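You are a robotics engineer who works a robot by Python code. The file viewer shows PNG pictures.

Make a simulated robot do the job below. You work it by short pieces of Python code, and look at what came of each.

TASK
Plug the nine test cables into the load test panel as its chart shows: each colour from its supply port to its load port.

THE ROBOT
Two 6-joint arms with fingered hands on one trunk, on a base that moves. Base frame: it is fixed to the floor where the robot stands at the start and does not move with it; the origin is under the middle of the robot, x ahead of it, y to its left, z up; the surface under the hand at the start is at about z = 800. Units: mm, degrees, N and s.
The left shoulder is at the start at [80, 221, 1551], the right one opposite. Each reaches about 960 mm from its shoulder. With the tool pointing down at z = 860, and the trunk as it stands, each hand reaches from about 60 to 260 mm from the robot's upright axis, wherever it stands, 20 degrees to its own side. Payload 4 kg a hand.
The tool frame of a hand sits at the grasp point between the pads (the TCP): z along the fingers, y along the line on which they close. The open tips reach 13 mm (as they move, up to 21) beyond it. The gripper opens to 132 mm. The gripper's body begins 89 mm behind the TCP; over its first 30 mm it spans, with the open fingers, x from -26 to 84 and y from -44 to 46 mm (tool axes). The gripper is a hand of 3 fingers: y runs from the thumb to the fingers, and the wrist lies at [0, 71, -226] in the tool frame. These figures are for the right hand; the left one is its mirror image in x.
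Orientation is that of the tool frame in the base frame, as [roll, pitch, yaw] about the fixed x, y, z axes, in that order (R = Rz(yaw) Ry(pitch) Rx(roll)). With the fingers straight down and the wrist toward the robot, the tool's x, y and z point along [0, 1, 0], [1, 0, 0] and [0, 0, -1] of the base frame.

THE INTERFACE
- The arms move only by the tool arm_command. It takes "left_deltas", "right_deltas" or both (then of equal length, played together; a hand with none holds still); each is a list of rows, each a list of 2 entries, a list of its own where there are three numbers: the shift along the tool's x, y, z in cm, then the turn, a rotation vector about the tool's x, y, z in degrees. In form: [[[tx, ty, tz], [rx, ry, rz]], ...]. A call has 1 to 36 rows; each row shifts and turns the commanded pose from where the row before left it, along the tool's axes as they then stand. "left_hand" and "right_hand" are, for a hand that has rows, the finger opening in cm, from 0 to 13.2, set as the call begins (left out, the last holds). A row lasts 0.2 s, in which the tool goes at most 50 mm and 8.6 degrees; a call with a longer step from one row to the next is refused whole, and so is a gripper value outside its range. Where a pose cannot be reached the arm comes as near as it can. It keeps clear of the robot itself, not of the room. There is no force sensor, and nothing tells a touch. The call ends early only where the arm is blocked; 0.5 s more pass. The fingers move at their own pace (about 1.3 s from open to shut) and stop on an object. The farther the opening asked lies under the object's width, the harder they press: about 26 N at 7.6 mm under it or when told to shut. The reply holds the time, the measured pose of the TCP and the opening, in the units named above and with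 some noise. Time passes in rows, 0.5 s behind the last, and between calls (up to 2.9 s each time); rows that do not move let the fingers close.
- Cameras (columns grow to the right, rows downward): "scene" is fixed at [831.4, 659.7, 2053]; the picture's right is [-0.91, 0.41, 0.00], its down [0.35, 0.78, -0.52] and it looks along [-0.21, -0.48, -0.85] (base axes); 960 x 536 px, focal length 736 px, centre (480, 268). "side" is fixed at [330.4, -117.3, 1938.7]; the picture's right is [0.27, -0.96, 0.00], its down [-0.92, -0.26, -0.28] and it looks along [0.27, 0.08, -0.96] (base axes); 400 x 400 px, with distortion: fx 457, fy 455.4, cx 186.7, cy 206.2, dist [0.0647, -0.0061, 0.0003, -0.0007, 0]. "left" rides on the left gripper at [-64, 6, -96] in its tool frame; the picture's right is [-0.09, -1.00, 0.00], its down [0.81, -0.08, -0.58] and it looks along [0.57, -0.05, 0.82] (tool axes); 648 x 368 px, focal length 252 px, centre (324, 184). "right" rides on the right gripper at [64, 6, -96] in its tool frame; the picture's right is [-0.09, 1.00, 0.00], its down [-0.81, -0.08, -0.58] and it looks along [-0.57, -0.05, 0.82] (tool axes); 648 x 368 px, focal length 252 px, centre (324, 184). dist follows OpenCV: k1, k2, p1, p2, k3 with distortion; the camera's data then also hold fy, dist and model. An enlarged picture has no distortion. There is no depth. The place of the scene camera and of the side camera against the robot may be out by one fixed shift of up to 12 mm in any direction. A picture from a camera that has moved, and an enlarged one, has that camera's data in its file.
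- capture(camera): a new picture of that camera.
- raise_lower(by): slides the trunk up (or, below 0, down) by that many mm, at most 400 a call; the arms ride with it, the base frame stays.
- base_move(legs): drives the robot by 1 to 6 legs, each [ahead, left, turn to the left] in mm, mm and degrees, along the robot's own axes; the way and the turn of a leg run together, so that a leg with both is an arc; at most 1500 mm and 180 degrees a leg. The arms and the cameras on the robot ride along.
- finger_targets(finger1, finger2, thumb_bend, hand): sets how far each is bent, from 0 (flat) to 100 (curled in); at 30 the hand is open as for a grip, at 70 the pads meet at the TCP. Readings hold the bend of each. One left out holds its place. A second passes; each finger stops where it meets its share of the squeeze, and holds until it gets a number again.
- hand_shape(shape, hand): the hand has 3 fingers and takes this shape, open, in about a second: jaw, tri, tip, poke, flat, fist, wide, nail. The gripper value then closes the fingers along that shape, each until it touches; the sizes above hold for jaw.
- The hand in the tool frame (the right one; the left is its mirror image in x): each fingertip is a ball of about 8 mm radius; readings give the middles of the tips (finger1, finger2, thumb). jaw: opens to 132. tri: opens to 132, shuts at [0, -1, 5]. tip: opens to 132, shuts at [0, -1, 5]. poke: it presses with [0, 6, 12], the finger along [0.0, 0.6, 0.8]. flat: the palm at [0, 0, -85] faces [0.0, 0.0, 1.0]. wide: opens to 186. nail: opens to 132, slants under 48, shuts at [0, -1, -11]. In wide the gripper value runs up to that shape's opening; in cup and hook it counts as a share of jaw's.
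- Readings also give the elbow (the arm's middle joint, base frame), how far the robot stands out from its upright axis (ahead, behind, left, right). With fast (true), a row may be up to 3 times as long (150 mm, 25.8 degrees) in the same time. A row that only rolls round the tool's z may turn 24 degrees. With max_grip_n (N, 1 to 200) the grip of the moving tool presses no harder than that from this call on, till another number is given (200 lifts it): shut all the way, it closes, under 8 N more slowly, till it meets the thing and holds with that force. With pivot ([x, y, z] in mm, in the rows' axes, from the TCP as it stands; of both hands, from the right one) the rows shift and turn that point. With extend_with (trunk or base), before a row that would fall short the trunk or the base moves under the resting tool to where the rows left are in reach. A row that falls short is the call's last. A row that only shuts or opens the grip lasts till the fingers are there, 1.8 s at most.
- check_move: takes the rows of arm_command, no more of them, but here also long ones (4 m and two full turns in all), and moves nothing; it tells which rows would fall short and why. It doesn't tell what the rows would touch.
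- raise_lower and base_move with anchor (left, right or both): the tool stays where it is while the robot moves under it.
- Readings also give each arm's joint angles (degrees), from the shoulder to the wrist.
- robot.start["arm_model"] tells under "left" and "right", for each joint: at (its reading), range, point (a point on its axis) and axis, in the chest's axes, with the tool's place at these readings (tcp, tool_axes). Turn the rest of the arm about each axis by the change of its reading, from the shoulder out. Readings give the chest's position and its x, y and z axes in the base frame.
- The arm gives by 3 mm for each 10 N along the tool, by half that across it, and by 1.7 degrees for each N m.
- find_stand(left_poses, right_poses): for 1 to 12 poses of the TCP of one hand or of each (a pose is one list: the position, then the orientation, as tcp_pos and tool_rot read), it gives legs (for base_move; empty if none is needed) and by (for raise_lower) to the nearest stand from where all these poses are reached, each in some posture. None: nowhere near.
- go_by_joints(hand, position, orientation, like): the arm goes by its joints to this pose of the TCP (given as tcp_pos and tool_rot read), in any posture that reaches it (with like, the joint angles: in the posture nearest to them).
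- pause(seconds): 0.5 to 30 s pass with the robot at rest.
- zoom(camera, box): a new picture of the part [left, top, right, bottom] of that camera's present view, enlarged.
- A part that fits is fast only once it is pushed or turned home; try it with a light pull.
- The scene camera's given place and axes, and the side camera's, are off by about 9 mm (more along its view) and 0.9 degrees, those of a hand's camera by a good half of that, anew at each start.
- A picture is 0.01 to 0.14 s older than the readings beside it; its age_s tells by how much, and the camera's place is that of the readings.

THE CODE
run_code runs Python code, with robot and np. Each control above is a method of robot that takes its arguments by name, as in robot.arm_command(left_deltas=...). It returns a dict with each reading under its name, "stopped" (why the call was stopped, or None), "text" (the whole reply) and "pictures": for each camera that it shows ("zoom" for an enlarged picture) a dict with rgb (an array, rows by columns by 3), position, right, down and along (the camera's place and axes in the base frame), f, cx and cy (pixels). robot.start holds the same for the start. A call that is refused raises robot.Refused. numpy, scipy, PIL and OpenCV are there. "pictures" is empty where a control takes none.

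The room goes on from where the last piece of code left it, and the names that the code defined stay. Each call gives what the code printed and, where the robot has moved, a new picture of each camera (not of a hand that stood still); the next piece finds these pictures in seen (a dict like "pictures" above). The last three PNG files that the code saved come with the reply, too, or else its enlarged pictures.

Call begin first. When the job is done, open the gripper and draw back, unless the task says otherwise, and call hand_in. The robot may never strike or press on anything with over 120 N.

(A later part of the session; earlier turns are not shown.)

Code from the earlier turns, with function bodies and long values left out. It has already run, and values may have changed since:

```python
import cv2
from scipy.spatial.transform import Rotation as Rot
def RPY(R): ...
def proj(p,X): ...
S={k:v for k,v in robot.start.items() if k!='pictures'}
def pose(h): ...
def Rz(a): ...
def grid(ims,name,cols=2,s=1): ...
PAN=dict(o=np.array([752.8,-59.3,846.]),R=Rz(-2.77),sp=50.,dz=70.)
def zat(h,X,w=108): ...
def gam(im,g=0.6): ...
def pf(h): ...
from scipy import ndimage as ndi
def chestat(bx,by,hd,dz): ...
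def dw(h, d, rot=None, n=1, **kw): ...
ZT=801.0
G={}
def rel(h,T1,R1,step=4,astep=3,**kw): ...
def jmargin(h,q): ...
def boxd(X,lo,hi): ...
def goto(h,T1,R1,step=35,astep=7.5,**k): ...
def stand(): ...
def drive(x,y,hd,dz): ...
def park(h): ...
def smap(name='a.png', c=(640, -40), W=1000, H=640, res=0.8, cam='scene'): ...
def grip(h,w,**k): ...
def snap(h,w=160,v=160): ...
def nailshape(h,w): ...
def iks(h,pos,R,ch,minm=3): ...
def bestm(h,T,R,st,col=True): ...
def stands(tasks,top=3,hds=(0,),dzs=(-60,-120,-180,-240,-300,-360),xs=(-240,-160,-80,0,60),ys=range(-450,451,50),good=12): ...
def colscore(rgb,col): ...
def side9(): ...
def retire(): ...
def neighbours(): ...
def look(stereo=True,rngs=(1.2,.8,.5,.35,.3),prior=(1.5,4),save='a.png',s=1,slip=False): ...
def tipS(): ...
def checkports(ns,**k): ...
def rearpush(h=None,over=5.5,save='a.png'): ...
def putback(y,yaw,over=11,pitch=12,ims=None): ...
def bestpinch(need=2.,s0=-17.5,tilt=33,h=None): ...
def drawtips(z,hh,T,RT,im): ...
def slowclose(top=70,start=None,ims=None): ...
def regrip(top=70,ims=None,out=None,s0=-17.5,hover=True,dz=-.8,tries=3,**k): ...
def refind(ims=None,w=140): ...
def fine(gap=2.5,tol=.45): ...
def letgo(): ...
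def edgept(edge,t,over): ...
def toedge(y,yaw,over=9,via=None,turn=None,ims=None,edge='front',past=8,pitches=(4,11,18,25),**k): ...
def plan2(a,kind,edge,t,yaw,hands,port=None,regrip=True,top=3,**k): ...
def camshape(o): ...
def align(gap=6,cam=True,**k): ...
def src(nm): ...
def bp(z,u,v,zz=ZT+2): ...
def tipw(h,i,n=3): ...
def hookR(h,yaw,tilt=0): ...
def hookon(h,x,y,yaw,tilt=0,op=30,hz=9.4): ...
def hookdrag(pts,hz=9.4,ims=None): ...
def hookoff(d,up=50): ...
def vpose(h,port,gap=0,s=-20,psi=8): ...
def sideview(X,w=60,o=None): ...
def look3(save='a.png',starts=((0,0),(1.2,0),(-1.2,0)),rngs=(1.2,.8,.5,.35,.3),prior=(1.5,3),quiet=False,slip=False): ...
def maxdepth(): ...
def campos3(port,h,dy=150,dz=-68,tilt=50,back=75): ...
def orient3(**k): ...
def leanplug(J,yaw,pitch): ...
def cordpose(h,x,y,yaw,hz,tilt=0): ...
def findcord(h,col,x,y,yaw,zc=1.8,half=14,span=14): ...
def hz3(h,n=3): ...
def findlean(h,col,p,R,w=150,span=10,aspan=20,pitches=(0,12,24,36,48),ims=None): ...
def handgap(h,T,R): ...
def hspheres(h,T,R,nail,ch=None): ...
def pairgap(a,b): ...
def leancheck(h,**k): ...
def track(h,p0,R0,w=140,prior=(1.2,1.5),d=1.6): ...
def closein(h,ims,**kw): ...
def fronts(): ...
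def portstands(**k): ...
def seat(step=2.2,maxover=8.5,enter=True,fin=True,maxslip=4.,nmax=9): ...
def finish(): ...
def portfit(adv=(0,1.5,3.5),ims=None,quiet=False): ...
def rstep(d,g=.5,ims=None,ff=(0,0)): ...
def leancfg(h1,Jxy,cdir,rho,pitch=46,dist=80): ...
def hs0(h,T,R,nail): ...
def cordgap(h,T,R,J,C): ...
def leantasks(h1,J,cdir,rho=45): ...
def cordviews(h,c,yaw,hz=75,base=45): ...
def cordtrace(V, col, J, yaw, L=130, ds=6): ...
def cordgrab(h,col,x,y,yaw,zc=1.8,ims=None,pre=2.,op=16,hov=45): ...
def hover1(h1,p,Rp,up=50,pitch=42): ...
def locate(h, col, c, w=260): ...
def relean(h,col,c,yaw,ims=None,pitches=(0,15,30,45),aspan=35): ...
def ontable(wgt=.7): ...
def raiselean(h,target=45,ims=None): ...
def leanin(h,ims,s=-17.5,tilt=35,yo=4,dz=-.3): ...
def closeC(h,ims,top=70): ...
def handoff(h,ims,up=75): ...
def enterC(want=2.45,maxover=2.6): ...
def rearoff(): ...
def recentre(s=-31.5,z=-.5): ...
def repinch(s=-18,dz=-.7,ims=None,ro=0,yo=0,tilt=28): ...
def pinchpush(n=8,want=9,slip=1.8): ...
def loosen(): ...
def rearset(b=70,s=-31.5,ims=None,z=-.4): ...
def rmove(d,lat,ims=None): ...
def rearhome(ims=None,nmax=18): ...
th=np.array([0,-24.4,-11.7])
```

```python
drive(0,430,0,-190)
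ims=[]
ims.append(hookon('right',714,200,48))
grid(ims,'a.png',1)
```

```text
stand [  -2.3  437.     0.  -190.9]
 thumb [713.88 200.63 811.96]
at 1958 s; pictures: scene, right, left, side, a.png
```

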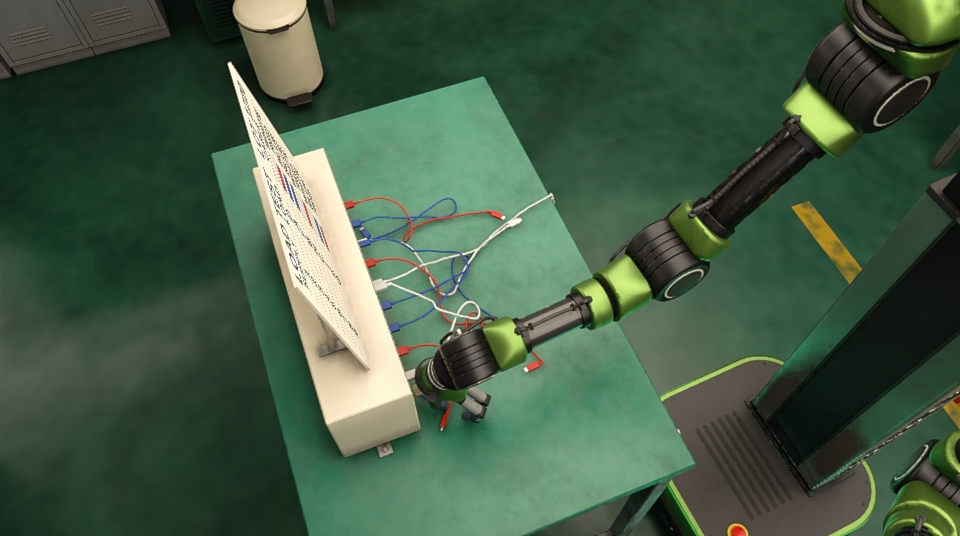

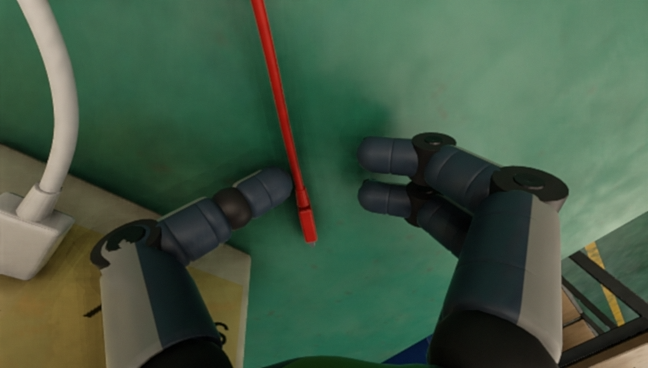

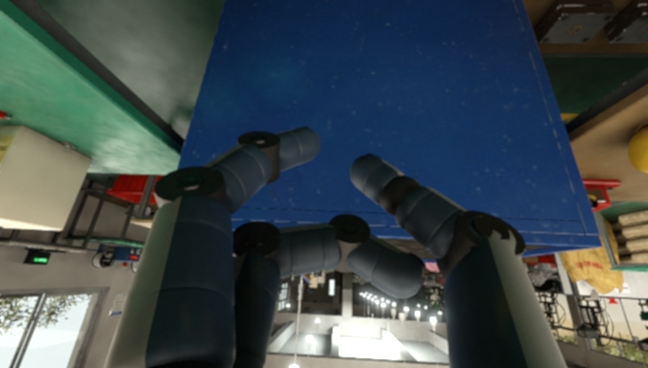

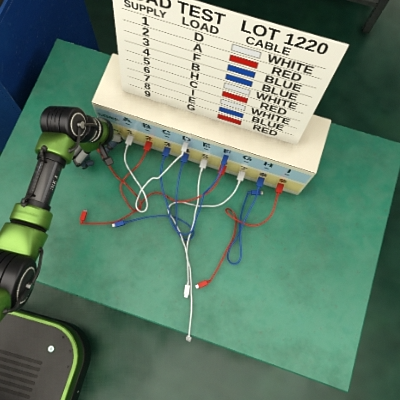

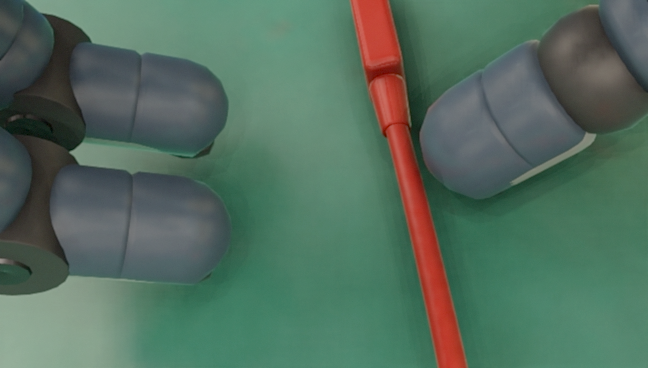

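```python
ims=[]
d=hookdrag([(685,196),(650,200),(615,205)],ims=ims)
grid(ims,'a.png',2)
```

```text
at 1961 s; pictures: scene, right, side, a.png
```

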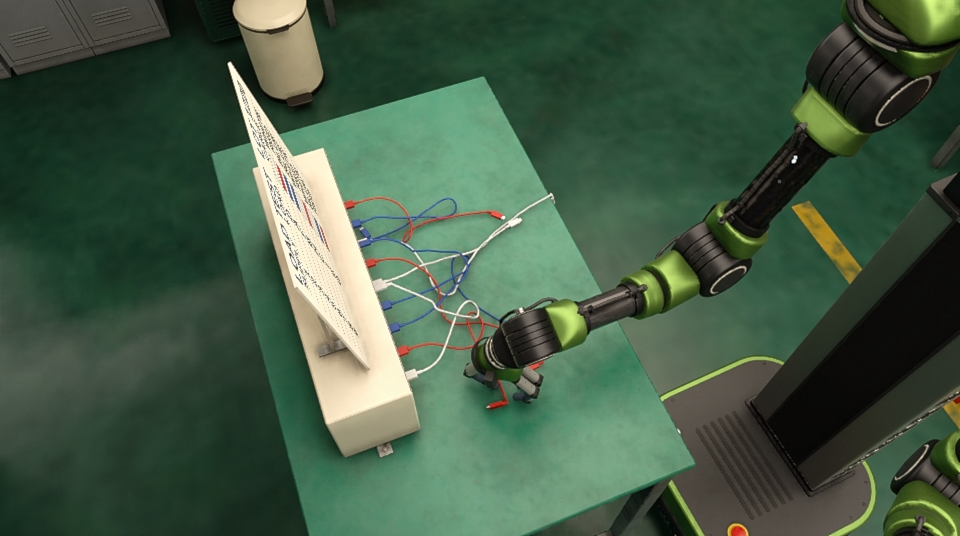

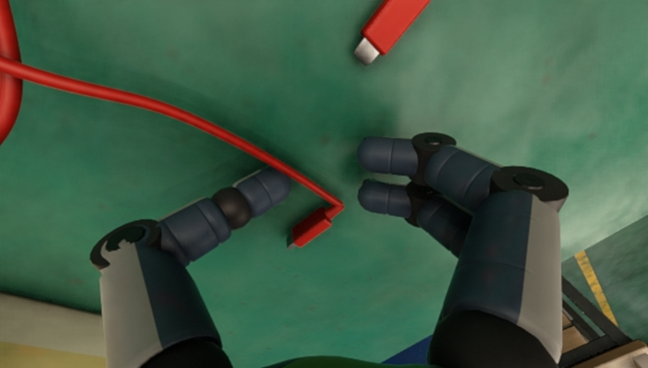

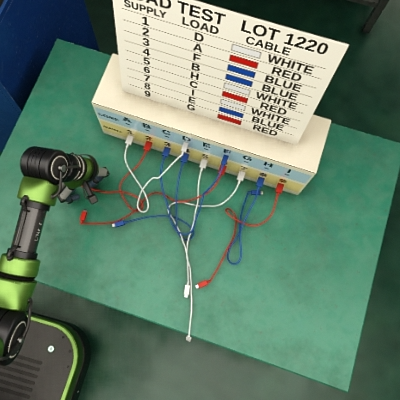

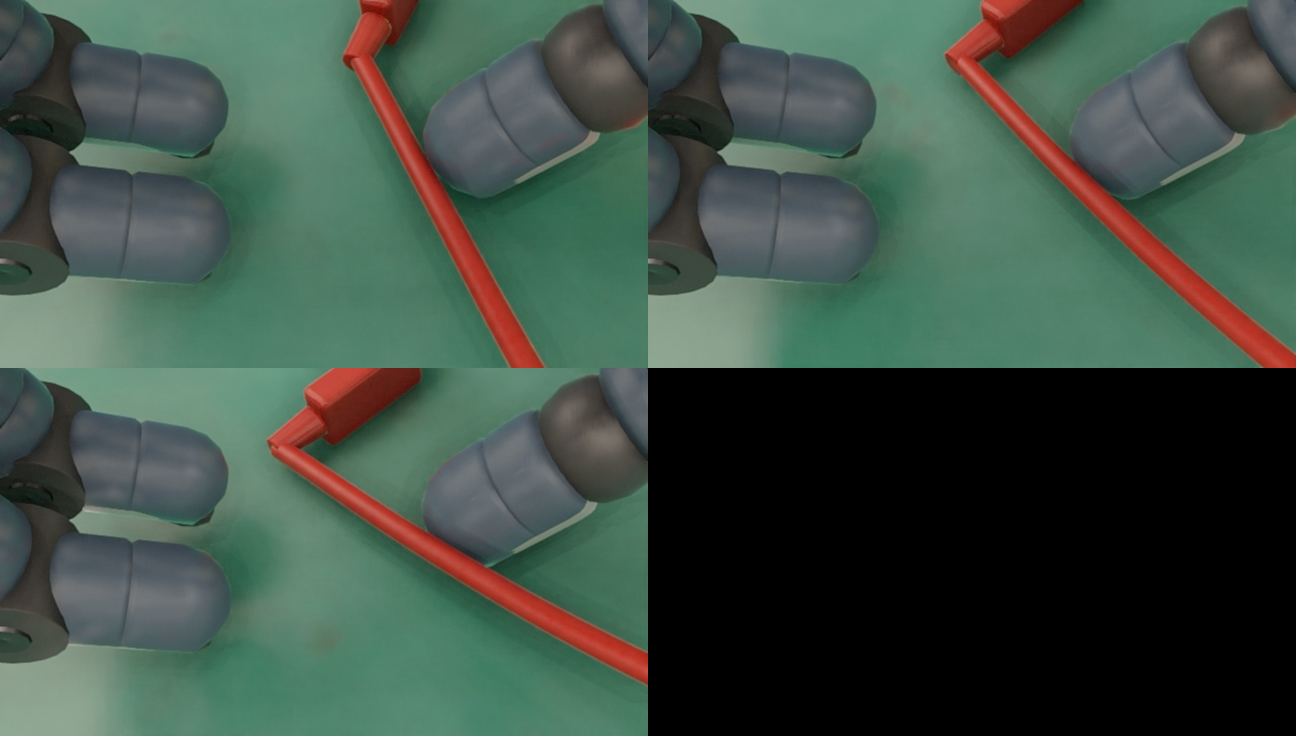

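```python
hookoff(d);park('right');smap('a.png',(600,130),600,420,.5)
```

```text
at 1966 s; pictures: scene, right, side, a.png
```

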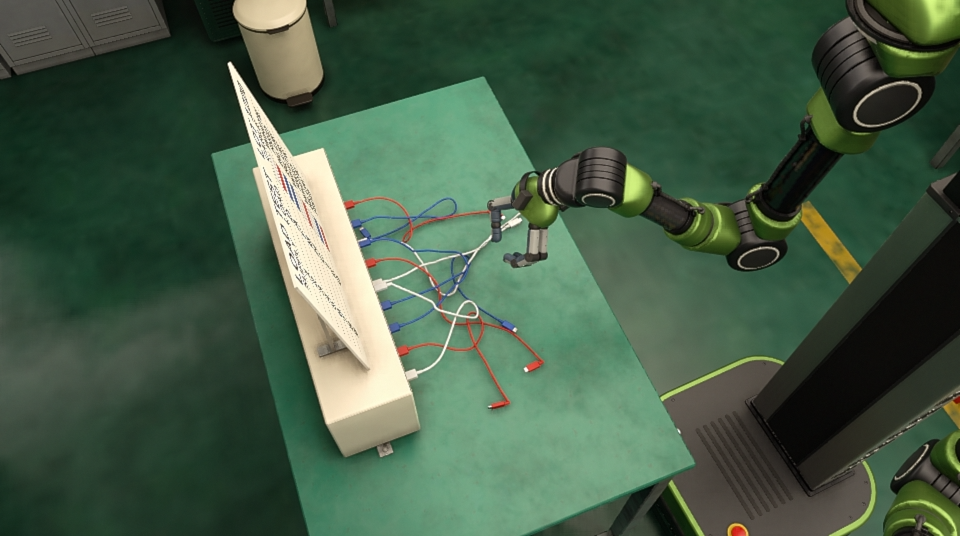

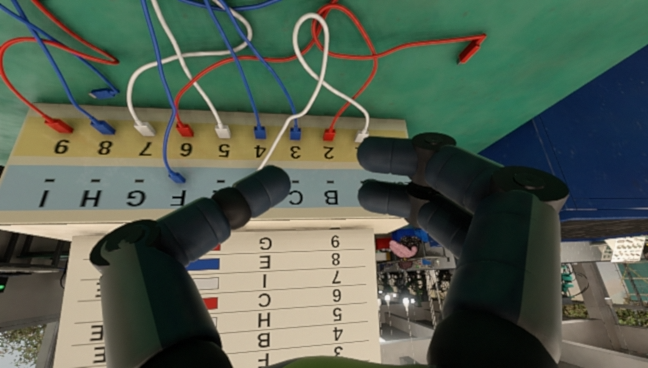

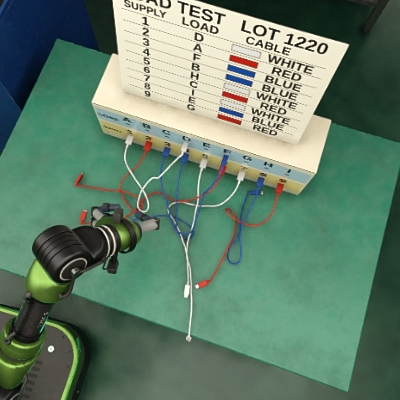

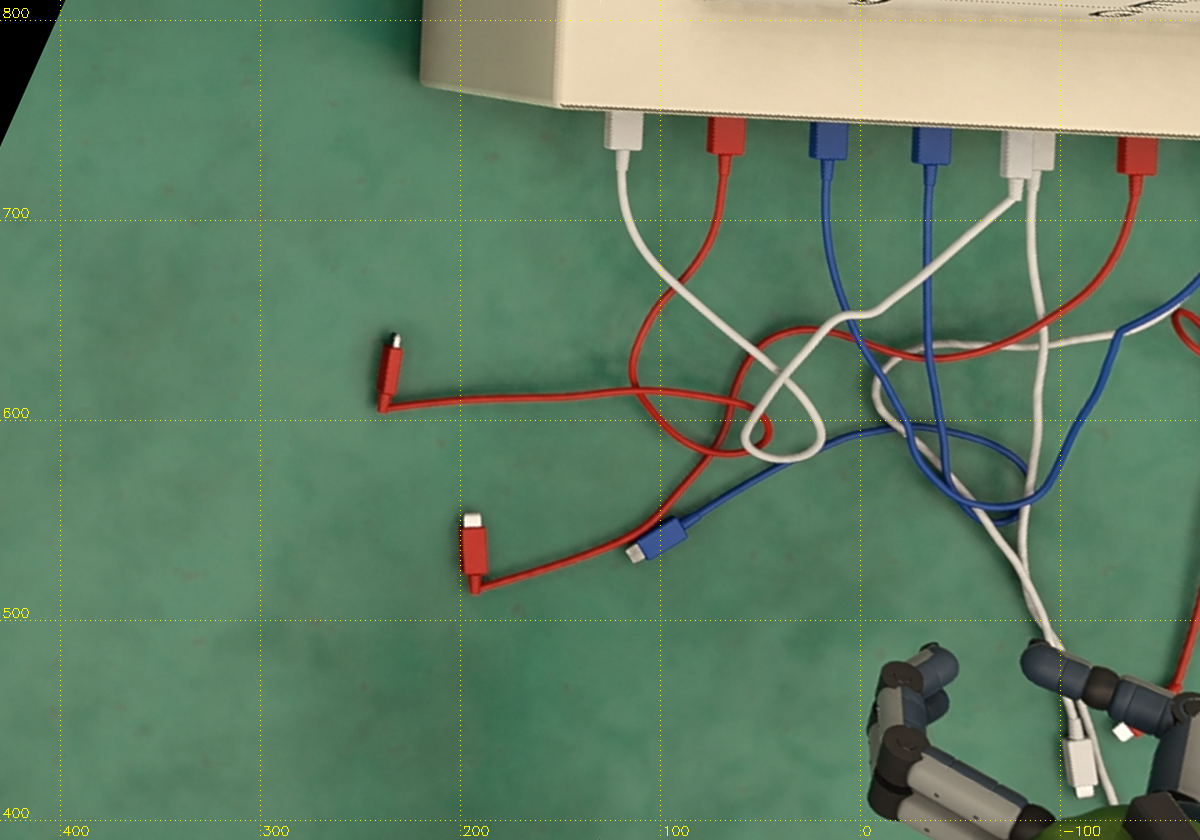

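```python
tasks=[('right',*cordpose('right',611,153,92,9)),('right',*cordpose('right',611,153,92,70))]
for J,cd in (((600,265),82),((590,265),90)):
    t=tasks+leantasks('left',J,cd)
    r=stands(t,top=6,good=16,xs=(-80,0));print(J,cd,r)
    for st,m in r[:3]:
        ch=chestat(*st);print(st)
        for h_,T,R in t: print('   ',h_,[np.round(q).astype(int).tolist() for q in iks(h_,T,R,ch,0)][:2])
```

```text
(600, 265) 82 [((0, 250, 0, -60), 4)]
(0, 250, 0, -60)
    right [[-15, 19, 0, 56, -14, -37, -159]]
    right [[-15, 15, 0, 71, -11, -48, -163]]
    left [[-9, 31, 0, 38, 47, -85, 51]]
    left [[-9, 26, 0, 54, 47, -93, 59]]
    right [[-16, 13, 0, 74, 8, -48, 168]]
    right [[-16, 16, 0, 60, 10, -37, 165]]
(590, 265) 90 [((-80, 200, 0, -120), 12), ((-80, 200, 0, -180), 9), ((0, 250, 0, -60), 9), ((0, 200, 0, -60), 9), ((0, 450, 0, -120), 6), ((0, 250, 0, -120), 7)]
(-80, 200, 0, -120)
    right [[-18, 35, 0, 40, -16, -38, -155]]
    right [[-18, 31, 0, 57, -13, -51, -160]]
    left [[-4, 38, 0, 37, 47, -88, 57]]
    left [[-4, 34, 0, 51, 47, -95, 64]]
    right [[-17, 29, 0, 61, 13, -52, 160]]
    right [[-17, 32, 0, 45, 16, -40, 156]]
(-80, 200, 0, -180)
    right [[-18, 31, 0, 57, -13, -50, -160]]
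    right [[-18, 31, 0, 68, -11, -61, -162]]
    left [[-4, 33, 0, 55, 48, -97, 66]]
    left [[-4, 33, 0, 63, 49, -102, 72]]
    right [[-17, 29, 0, 71, 11, -62, 163]]
    right [[-17, 29, 0, 61, 13, -52, 160]]
(0, 250, 0, -60)
    right [[-15, 19, 0, 56, -14, -37, -159]]
    right [[-15, 15, 0, 71, -11, -48, -163]]
    left [[-10, 24, 0, 49, 49, -83, 60]]
    left [[-10, 21, 0, 62, 48, -89, 67]]
    right [[-15, 14, 0, 74, 15, -50, 156]]
    right [[-15, 17, 0, 59, 19, -39, 151]]
at 1966 s; pictures: none, as the robot has not moved
```

```python
def sidem(h,T,R,st,sgn):
    ch=chestat(*st);s=[q for q in iks(h,T,R,ch,0) if sgn==0 or q[6]*sgn>-60]
    return max([jmargin(h,q) for q in s],default=-1)
def stands2(tasks,sgn={'right':-1,'left':0},top=5,xs=(-160,-80,-40,0),ys=range(-450,451,50),dzs=(-60,-100,-140,-180,-240),good=14):
    out=[];s0=stand()
    for dz in dzs:
        for x in xs:
            for y in ys:
                m=99
                for h,T,R in tasks:
                    m=min(m,sidem(h,T,R,(x,y,0,dz),sgn[h]))
                    if m<3: break
                if m>=3: out.append((min(m,good)-(abs(x-s0[0])+abs(y-s0[1])+abs(dz-s0[3]))/200,(x,y,0,dz),round(m)))
    res=[]
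    for o in sorted(out,key=lambda o:-o[0]):
        if all(bestm(h,T,R,o[1])>0 for h,T,R in tasks): res.append(o[1:])
        if len(res)>=top:break
    return res
for J,cd,rho in (((590,260),70,50),((585,270),75,48),((570,280),80,48)):
    t=tasks+leantasks('left',J,cd,rho);print(J,cd,stands2(t))
for J,cd,rho in (((590,260),90,45),((590,250),105,45)):
    t=[('right',*cordpose('right',611,153,105,9)),('right',*cordpose('right',611,153,105,70))]+leantasks('left',J,cd,rho);print(J,cd,stands2(t,{'right':1,'left':0}))
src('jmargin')
```

```text
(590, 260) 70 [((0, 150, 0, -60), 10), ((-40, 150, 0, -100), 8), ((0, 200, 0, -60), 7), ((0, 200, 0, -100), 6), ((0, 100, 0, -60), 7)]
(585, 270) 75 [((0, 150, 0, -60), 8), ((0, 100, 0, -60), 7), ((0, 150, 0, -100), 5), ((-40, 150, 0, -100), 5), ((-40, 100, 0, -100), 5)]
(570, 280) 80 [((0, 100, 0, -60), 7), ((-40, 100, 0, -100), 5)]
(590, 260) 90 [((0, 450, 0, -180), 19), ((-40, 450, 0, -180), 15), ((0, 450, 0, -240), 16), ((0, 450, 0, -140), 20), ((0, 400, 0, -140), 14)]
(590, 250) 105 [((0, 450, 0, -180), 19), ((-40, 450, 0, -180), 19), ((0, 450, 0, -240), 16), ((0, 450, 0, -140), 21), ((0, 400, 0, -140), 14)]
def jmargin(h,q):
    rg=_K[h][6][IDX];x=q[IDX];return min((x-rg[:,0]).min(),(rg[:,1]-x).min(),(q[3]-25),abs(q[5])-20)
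at 1966 s; pictures: none, as the robot has not moved
```

```python
h='right';nailshape(h,20)
V=cordviews(h,(610,175),106,hz=85,base=40)
P,ims=cordtrace(V,'red',(606,233),92,L=125)
grid(ims,'a.png',2)
```

```text
d 22 [604.1 211.    4.5] yaw 64
  d 34 [597.1 201.   14.7] yaw 54
  d 46 [591.4 193.2  25.9] yaw 53
  d 58 [585.9 187.3  38.3] yaw 55
  d 70 [583.9 180.6  51.3] yaw 73
  d 82 [583.1 174.6  61.8] yaw 90
  d 94 [584.  168.4  71.7] yaw 108
  d 106 [586.5 161.6  81.2] yaw 108
  d 118 [592.5 156.7  95.4] yaw 154
at 1978 s; pictures: scene, right, side, a.png
```

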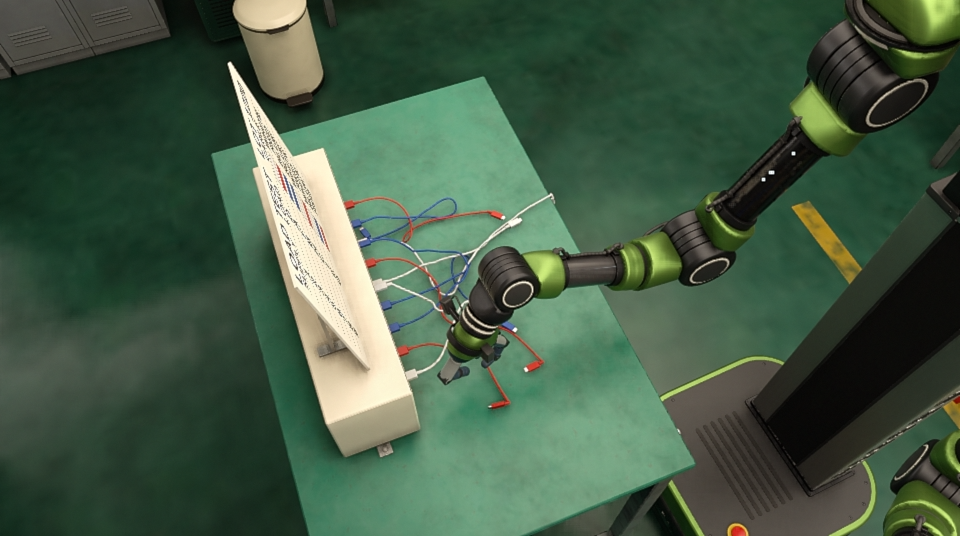

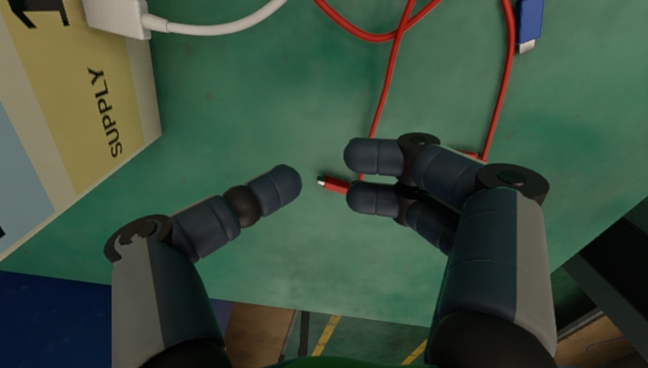

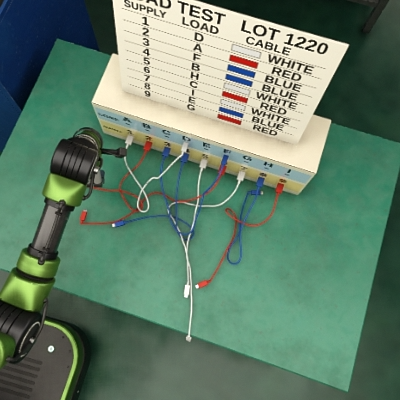

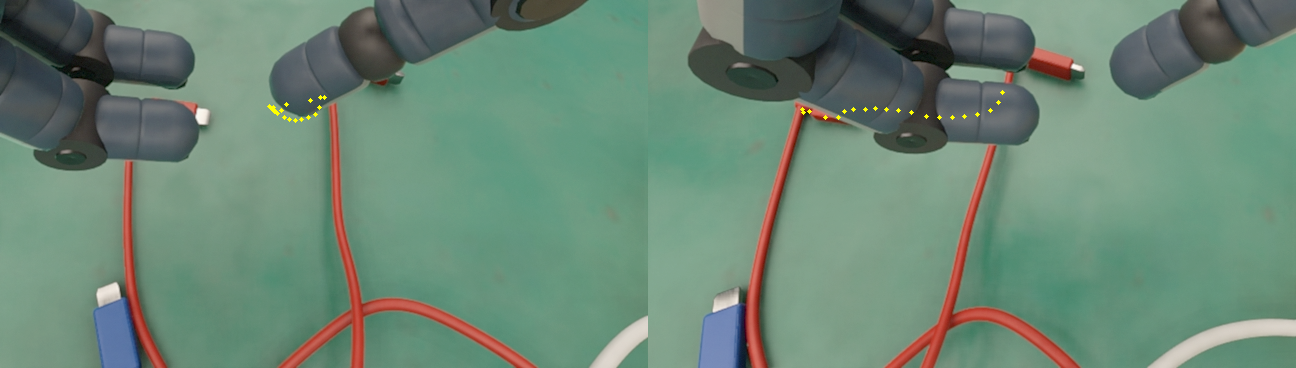

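```python
def cordcuts(V,col,c,yaw,ss,span=16,zmax=45):
    M=[]
    for z in V:
        m=(colscore(cv2.GaussianBlur(z['rgb'],(0,0),1.),col)>0).astype(np.uint8);dt=ndi.distance_transform_edt(m)-ndi.distance_transform_edt(1-m)
        dt=np.clip(dt,-12,12).astype(np.float32);dt[z['oc']]=-3;M.append(dt)
    T,Z=np.meshgrid(np.arange(-span,span+.1,.3),np.arange(0,zmax,.4));T=T.ravel();Z=Z.ravel();R=Rz(yaw);P=[]
    for s in ss:
        C=np.array([c[0],c[1],ZT])+R[:,0]*s+np.outer(T,R[:,1])+np.outer(Z,[0,0,1])
        v=[cv2.remap(m,*[a[None].astype(np.float32) for a in (proj(z,C)-.5).T],cv2.INTER_LINEAR,borderValue=-12)[0] for z,m in zip(V,M)];sc=np.minimum(*v)+.3*(v[0]+v[1]);i=sc.argmax()
        if min(v[0][i],v[1][i])>1: P.append(C[i]);print('  s',s,np.round(C[i]-[0,0,ZT],1))
    return np.array(P)
P=cordcuts(V,'red',(606,233),92,range(-30,-121,-10))
print([bp(V[1],*(np.array([648,368])-1-np.array([1010-648,75])),ZT+3)])
```

```text
s -50 [613.2 183.2  14.4]
  s -60 [613.6 173.2  15.2]
  s -70 [614.2 163.2  18. ]
  s -80 [615.2 153.3  20. ]
  s -90 [617.  143.3  23.6]
  s -100 [618.9 133.4  27.2]
  s -110 [619.2 123.4  29.6]
  s -120 [606.4 112.9  16.8]
[array([608.  , 232.52, 804.  ])]
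at 1978 s; pictures: none, as the robot has not moved
```

```python
def cordair(h,col,x,y,yaw,zc,ims,op=20,dzc=3.5,hyaw=None):
    G['h']=h;hy=yaw if hyaw is None else hyaw
    if S[h+'_shape']!='nail': nailshape(h,op)
    goto(h,*cordpose(h,x,y,hy,zc+45));grip(h,op,max_grip_n=200)
    rel(h,*cordpose(h,x,y,hy,zc+20),step=10);c,yw,im=findcord(h,col,x,y,yaw,zc,span=8);ims.append(im)
    if hyaw is None: hy=yw
    rel(h,*cordpose(h,c[0],c[1],hy,max(10,zc+dzc)),step=4);print(' hz',hz3(h));ims.append(snap(h,260,185))
    grip(h,0,max_grip_n=5);pf(h);ims.append(snap(h,260,185));return c,yw
ims=[];c,yw=cordair('right','red',615,153,95,20,ims,hyaw=105);grid(ims,'a.png',2)
```

```text
Traceback (most recent call last):
  File "code279", line 9, in <module>
    ims=[];c,yw=cordair('right','red',615,153,95,20,ims,hyaw=105);grid(ims,'a.png',2)
                ~~~~~~~^^^^^^^^^^^^^^^^^^^^^^^^^^^^^^^^^^^^^^^^^^
  File "code279", line 5, in cordair
    rel(h,*cordpose(h,x,y,hy,zc+20),step=10);c,yw,im=findcord(h,col,x,y,yaw,zc,span=8);ims.append(im)
    ~~~^^^^^^^^^^^^^^^^^^^^^^^^^^^^^^^^^^^^^
  File "code42", line 3, in rel
    r=upd(robot.arm_command(**{h+'_deltas':rows_between(G['T'],G['RT'],np.array(T1,float),R1,step=step,astep=astep)},**kw));G['T'],G['RT']=np.array(T1,float),R1
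          ~~~~~~~~~~~~~~~~~^^^^^^^^^^^^^^^^^^^^^^^^^^^^^^^^^^^^^^^^^^^^^^^^^^^^^^^^^^^^^^^^^^^^^^^^^^^^^^^^^^^^^^^^^^^^^^^
Refused: the rows must be a list of 1 to 36 entries
at 1980 s; pictures: scene, right, side
```

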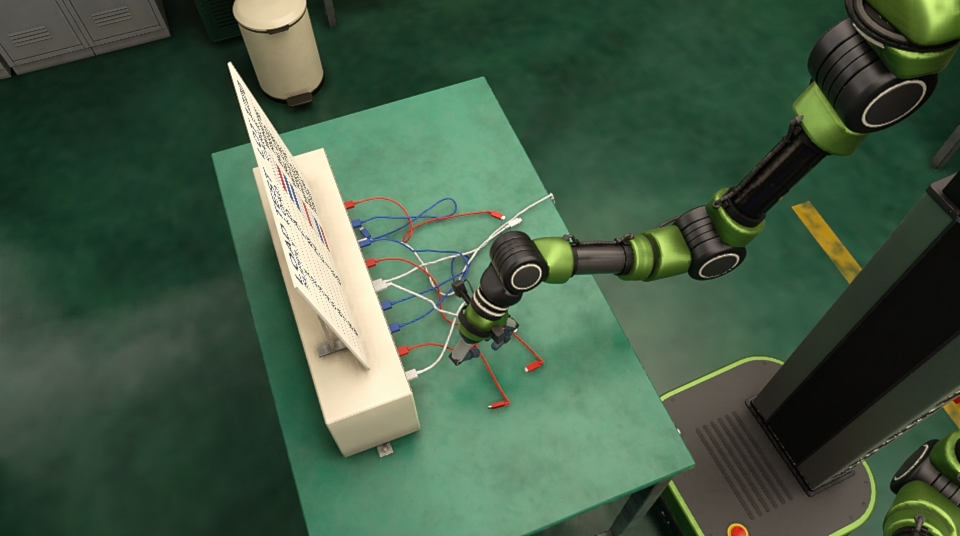

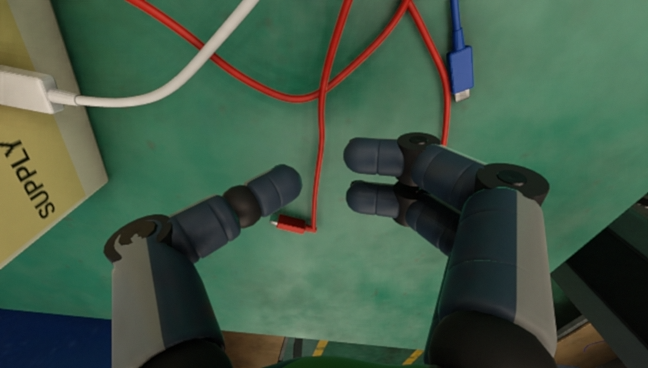

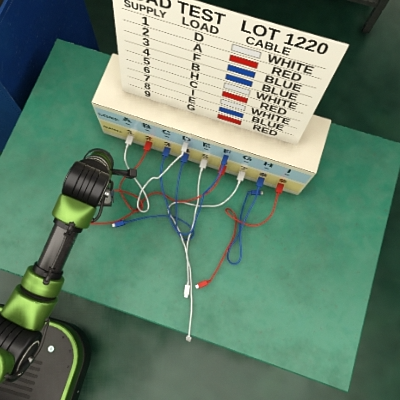

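```python
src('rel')
_rel0=rel
def rel(h,T1,R1,*a,**k):
    T,R=pose(h)
    if np.linalg.norm(G['T']-T)>10 or np.degrees(Rot.from_matrix(R.T@G['RT']).magnitude())>4: print(' (stale pose renewed)');G['T'],G['RT']=T,R
    return _rel0(h,T1,R1,*a,**k)
ims=[];c,yw=cordair('right','red',615,153,95,20,ims,hyaw=105);grid(ims,'a.png',2)
```

```text
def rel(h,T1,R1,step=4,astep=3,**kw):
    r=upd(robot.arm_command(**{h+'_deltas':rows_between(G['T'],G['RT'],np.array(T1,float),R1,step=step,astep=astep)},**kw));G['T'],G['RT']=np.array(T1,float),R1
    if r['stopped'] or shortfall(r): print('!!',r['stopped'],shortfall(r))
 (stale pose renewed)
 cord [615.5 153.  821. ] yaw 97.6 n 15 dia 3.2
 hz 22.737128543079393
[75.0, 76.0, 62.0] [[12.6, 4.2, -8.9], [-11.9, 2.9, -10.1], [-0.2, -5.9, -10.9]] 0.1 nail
at 1985 s; pictures: scene, right, side, a.png
```

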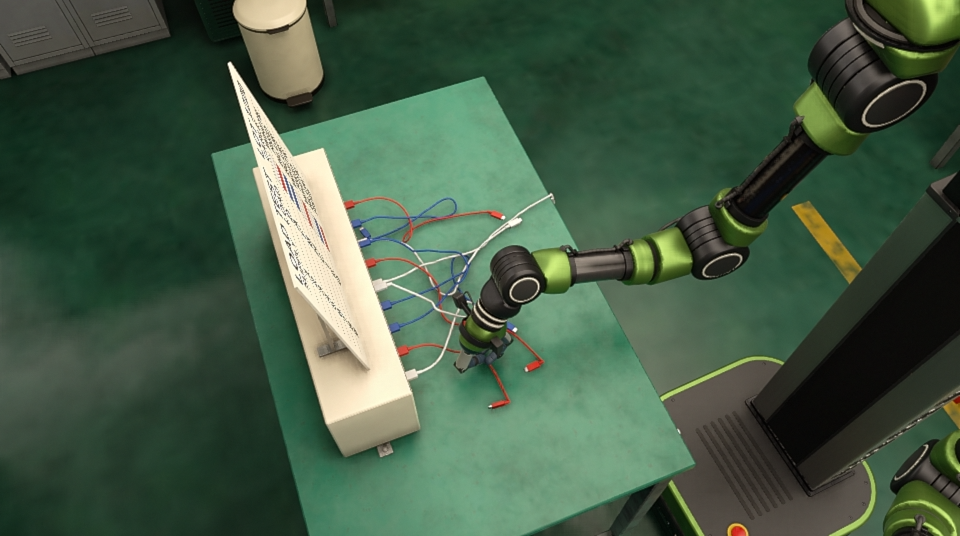

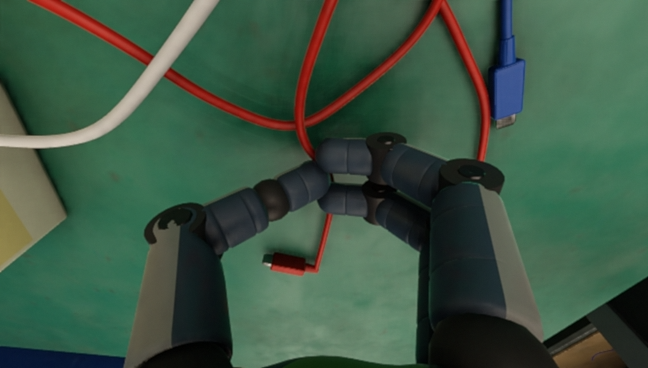

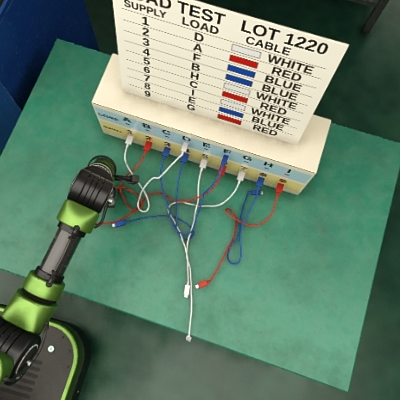

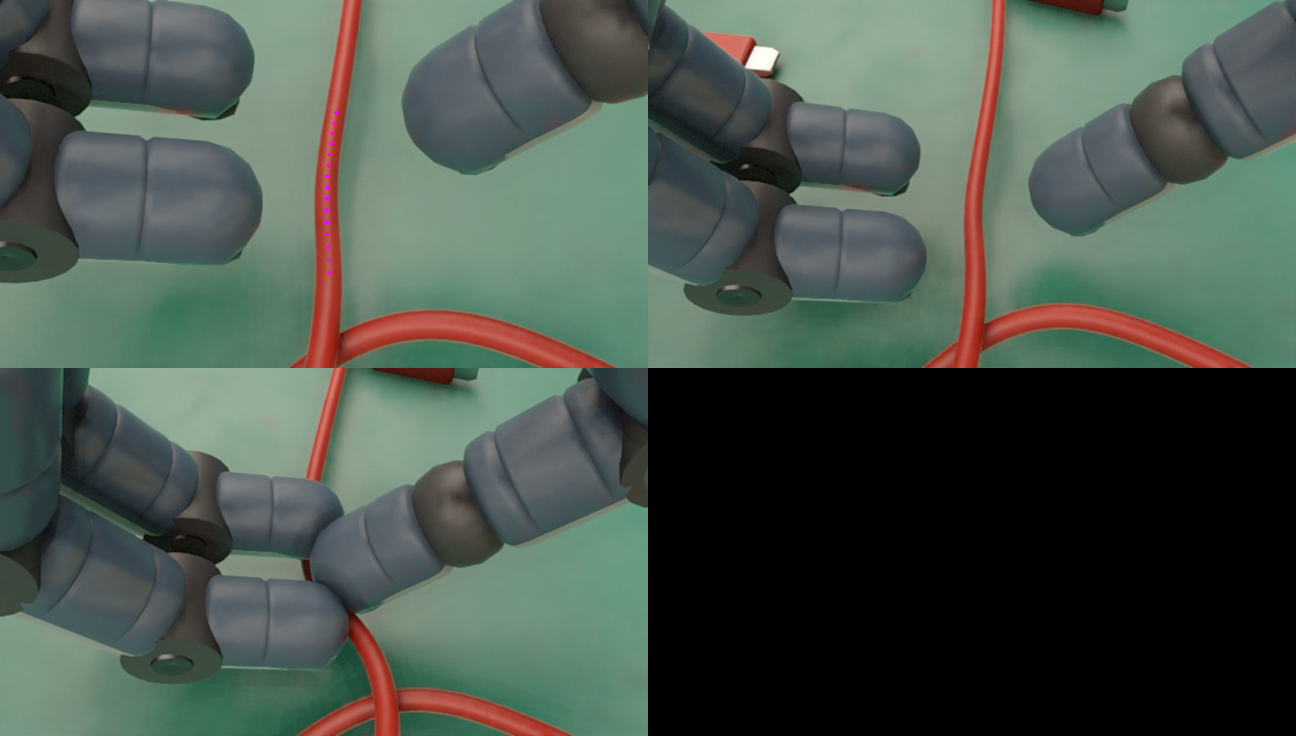

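```python
h='right';ims=[]
dw(h,[0,0,25],n=4);ims.append(snap(h,400,200))
dw(h,[-5,15,35],n=5);ims.append(snap(h,400,200));pf(h)
grid(ims,'a.png',2)
```

```text
[75.0, 77.0, 62.0] [[12.3, 5.6, -10.0], [-11.9, 3.1, -11.5], [0.4, -5.2, -11.6]] 0.1 nail
at 1990 s; pictures: scene, right, side, a.png
```

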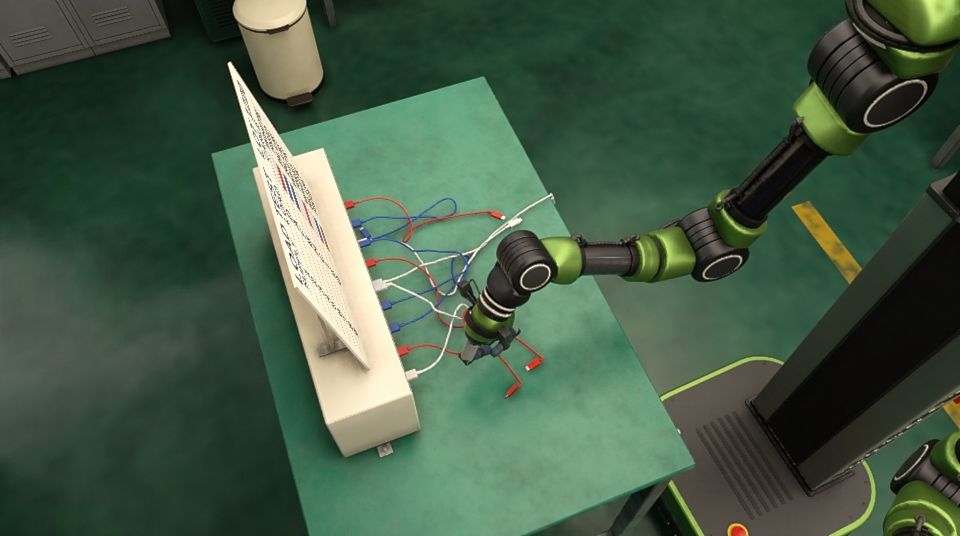

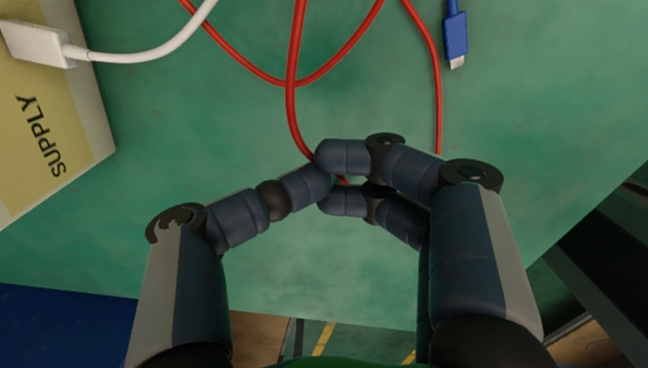

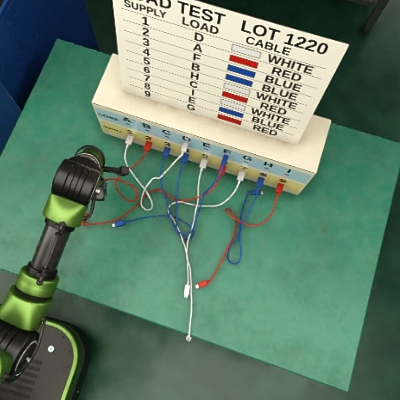

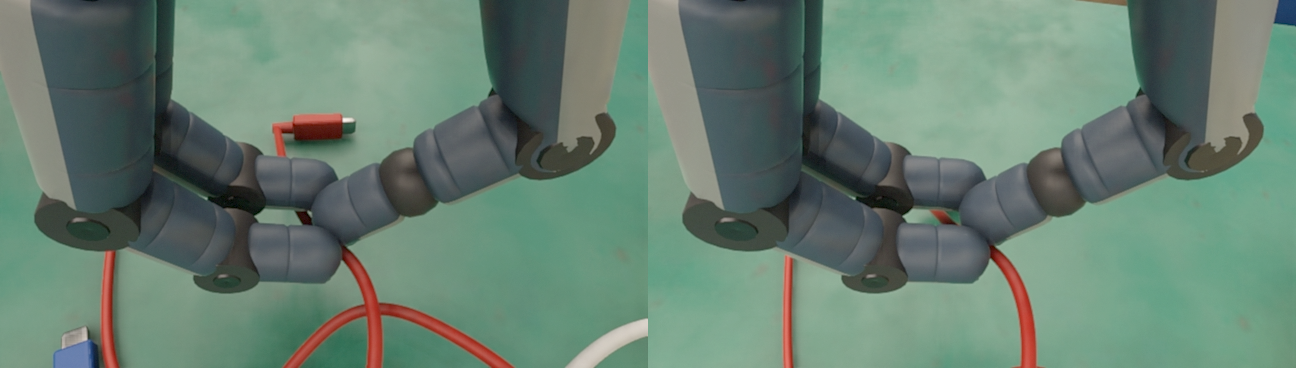

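```python
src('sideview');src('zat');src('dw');print(pose('left')[0],RPY(pose('left')[1]),hz3('right'))
smap('a.png',(590,200),300,220,.3)
```

```text
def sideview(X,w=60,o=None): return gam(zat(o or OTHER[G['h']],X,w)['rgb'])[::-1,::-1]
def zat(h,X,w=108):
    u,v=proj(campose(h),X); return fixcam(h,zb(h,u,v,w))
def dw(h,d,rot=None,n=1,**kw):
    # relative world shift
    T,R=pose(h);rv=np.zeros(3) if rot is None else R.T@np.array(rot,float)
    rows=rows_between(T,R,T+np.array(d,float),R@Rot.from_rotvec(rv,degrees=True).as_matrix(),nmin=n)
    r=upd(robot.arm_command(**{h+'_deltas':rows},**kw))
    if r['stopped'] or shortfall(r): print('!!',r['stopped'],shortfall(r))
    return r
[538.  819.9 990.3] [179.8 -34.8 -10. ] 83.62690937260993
at 1990 s; pictures: a.png
```

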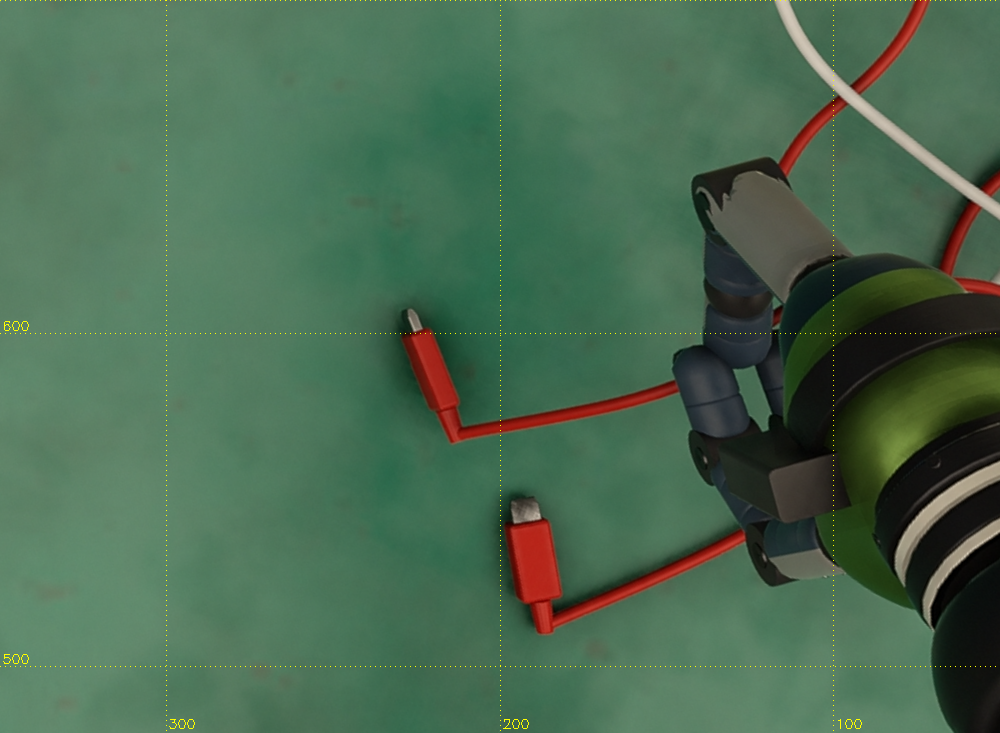

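```python
h='right';G['h']=h;ims=[]
dw(h,[5,20,35],n=6);dw(h,[5,25,0],n=4);pf(h)
hover1('left',np.array([585,300,830.]),Rz(150),up=60)
z=zat('left',np.array([590,255,840.]),300);ims.append(gam(z['rgb'])[::-1,::-1])
smap('b.png',(590,220),300,220,.4);grid(ims,'a.png',1)
```

```text
[76.0, 77.0, 62.0] [[12.3, 5.6, -10.0], [-11.9, 3.1, -11.5], [0.4, -5.2, -11.6]] 0.1 nail
at 2001 s; pictures: scene, right, left, side, b.png, a.png
```

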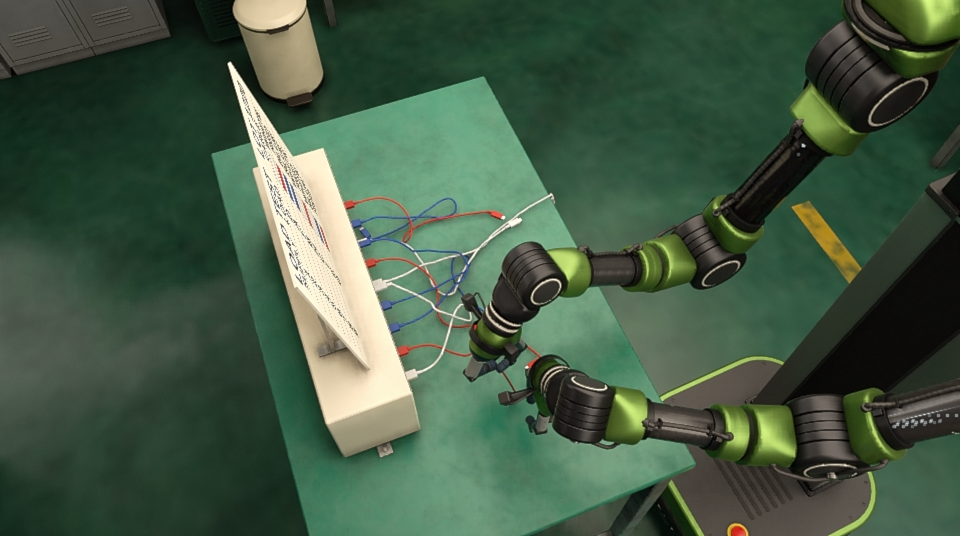

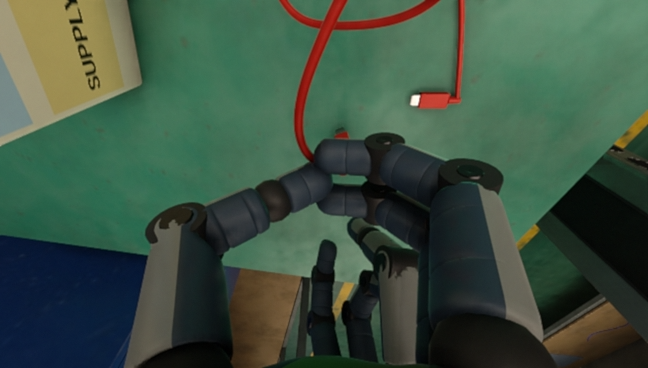

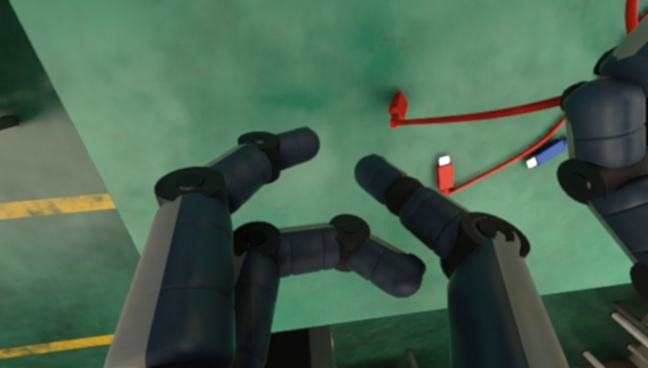

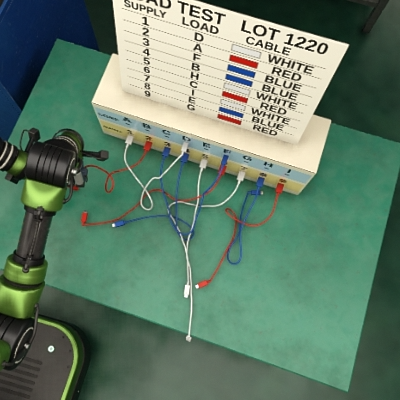

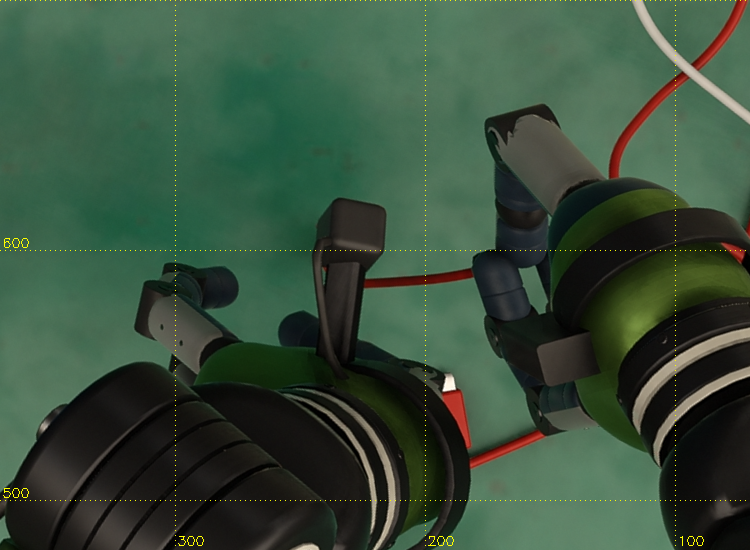

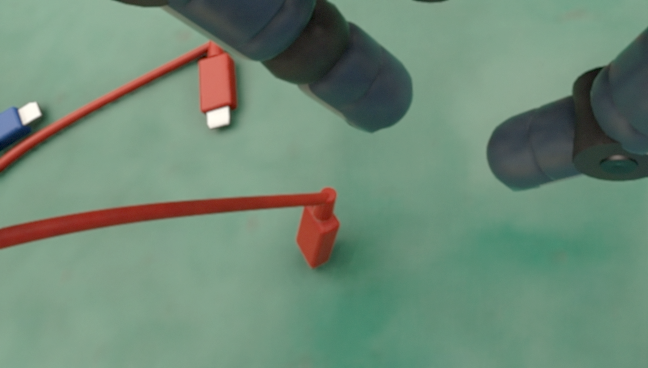

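```python
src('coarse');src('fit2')
uv=np.array([647,367])-np.array([329,196])
for zz in(35,45,55): print(bp(z,*uv,ZT+zz))
J=bp(z,*uv,ZT+45);z2=zat('left',J-[0,0,18],80);grid([gam(z2['rgb'])[::-1,::-1]],'a.png',1)
```

```text
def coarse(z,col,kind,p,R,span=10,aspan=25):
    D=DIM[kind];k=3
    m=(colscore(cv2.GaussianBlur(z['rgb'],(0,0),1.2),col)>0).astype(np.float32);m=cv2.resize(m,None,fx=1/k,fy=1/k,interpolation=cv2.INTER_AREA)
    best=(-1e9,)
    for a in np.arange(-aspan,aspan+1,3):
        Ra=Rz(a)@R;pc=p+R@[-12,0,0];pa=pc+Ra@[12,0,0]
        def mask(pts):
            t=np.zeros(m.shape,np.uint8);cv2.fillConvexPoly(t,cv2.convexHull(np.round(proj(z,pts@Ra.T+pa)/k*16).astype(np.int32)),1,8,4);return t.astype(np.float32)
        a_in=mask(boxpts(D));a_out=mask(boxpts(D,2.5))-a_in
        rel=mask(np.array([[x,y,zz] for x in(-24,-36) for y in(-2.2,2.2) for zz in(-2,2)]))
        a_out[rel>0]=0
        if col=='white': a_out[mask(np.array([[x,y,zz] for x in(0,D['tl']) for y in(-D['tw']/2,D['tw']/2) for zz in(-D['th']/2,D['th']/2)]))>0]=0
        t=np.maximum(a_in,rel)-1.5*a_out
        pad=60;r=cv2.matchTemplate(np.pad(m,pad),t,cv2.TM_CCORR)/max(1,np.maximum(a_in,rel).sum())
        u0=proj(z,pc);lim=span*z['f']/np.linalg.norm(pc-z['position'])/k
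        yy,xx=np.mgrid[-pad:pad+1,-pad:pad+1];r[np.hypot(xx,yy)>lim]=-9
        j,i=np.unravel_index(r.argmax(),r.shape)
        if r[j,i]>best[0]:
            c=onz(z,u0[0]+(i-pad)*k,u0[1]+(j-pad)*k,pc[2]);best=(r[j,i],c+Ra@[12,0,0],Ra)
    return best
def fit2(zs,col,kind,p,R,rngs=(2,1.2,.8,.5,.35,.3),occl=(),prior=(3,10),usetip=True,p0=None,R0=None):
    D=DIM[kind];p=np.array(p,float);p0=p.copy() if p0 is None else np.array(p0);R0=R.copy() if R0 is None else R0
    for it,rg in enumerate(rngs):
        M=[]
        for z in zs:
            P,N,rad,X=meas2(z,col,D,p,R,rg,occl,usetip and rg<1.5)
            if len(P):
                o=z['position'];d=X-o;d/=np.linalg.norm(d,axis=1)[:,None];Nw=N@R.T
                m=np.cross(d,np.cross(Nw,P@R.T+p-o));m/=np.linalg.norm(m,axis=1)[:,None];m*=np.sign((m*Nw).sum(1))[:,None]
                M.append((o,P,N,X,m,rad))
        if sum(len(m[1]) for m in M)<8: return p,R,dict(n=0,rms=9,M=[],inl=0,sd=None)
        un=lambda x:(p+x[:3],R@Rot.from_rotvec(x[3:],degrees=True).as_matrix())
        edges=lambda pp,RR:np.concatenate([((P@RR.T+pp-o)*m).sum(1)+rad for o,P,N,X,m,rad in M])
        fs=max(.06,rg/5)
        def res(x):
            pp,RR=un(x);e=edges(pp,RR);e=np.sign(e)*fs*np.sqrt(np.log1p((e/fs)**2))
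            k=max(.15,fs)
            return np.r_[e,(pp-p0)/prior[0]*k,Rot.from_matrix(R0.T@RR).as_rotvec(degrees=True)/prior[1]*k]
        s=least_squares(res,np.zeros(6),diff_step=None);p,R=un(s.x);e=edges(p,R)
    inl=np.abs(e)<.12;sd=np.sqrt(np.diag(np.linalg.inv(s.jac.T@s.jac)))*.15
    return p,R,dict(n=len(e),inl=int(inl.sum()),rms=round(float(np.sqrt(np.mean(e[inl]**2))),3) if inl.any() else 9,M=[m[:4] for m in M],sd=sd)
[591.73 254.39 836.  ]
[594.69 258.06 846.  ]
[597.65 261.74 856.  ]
at 2001 s; pictures: a.png
```

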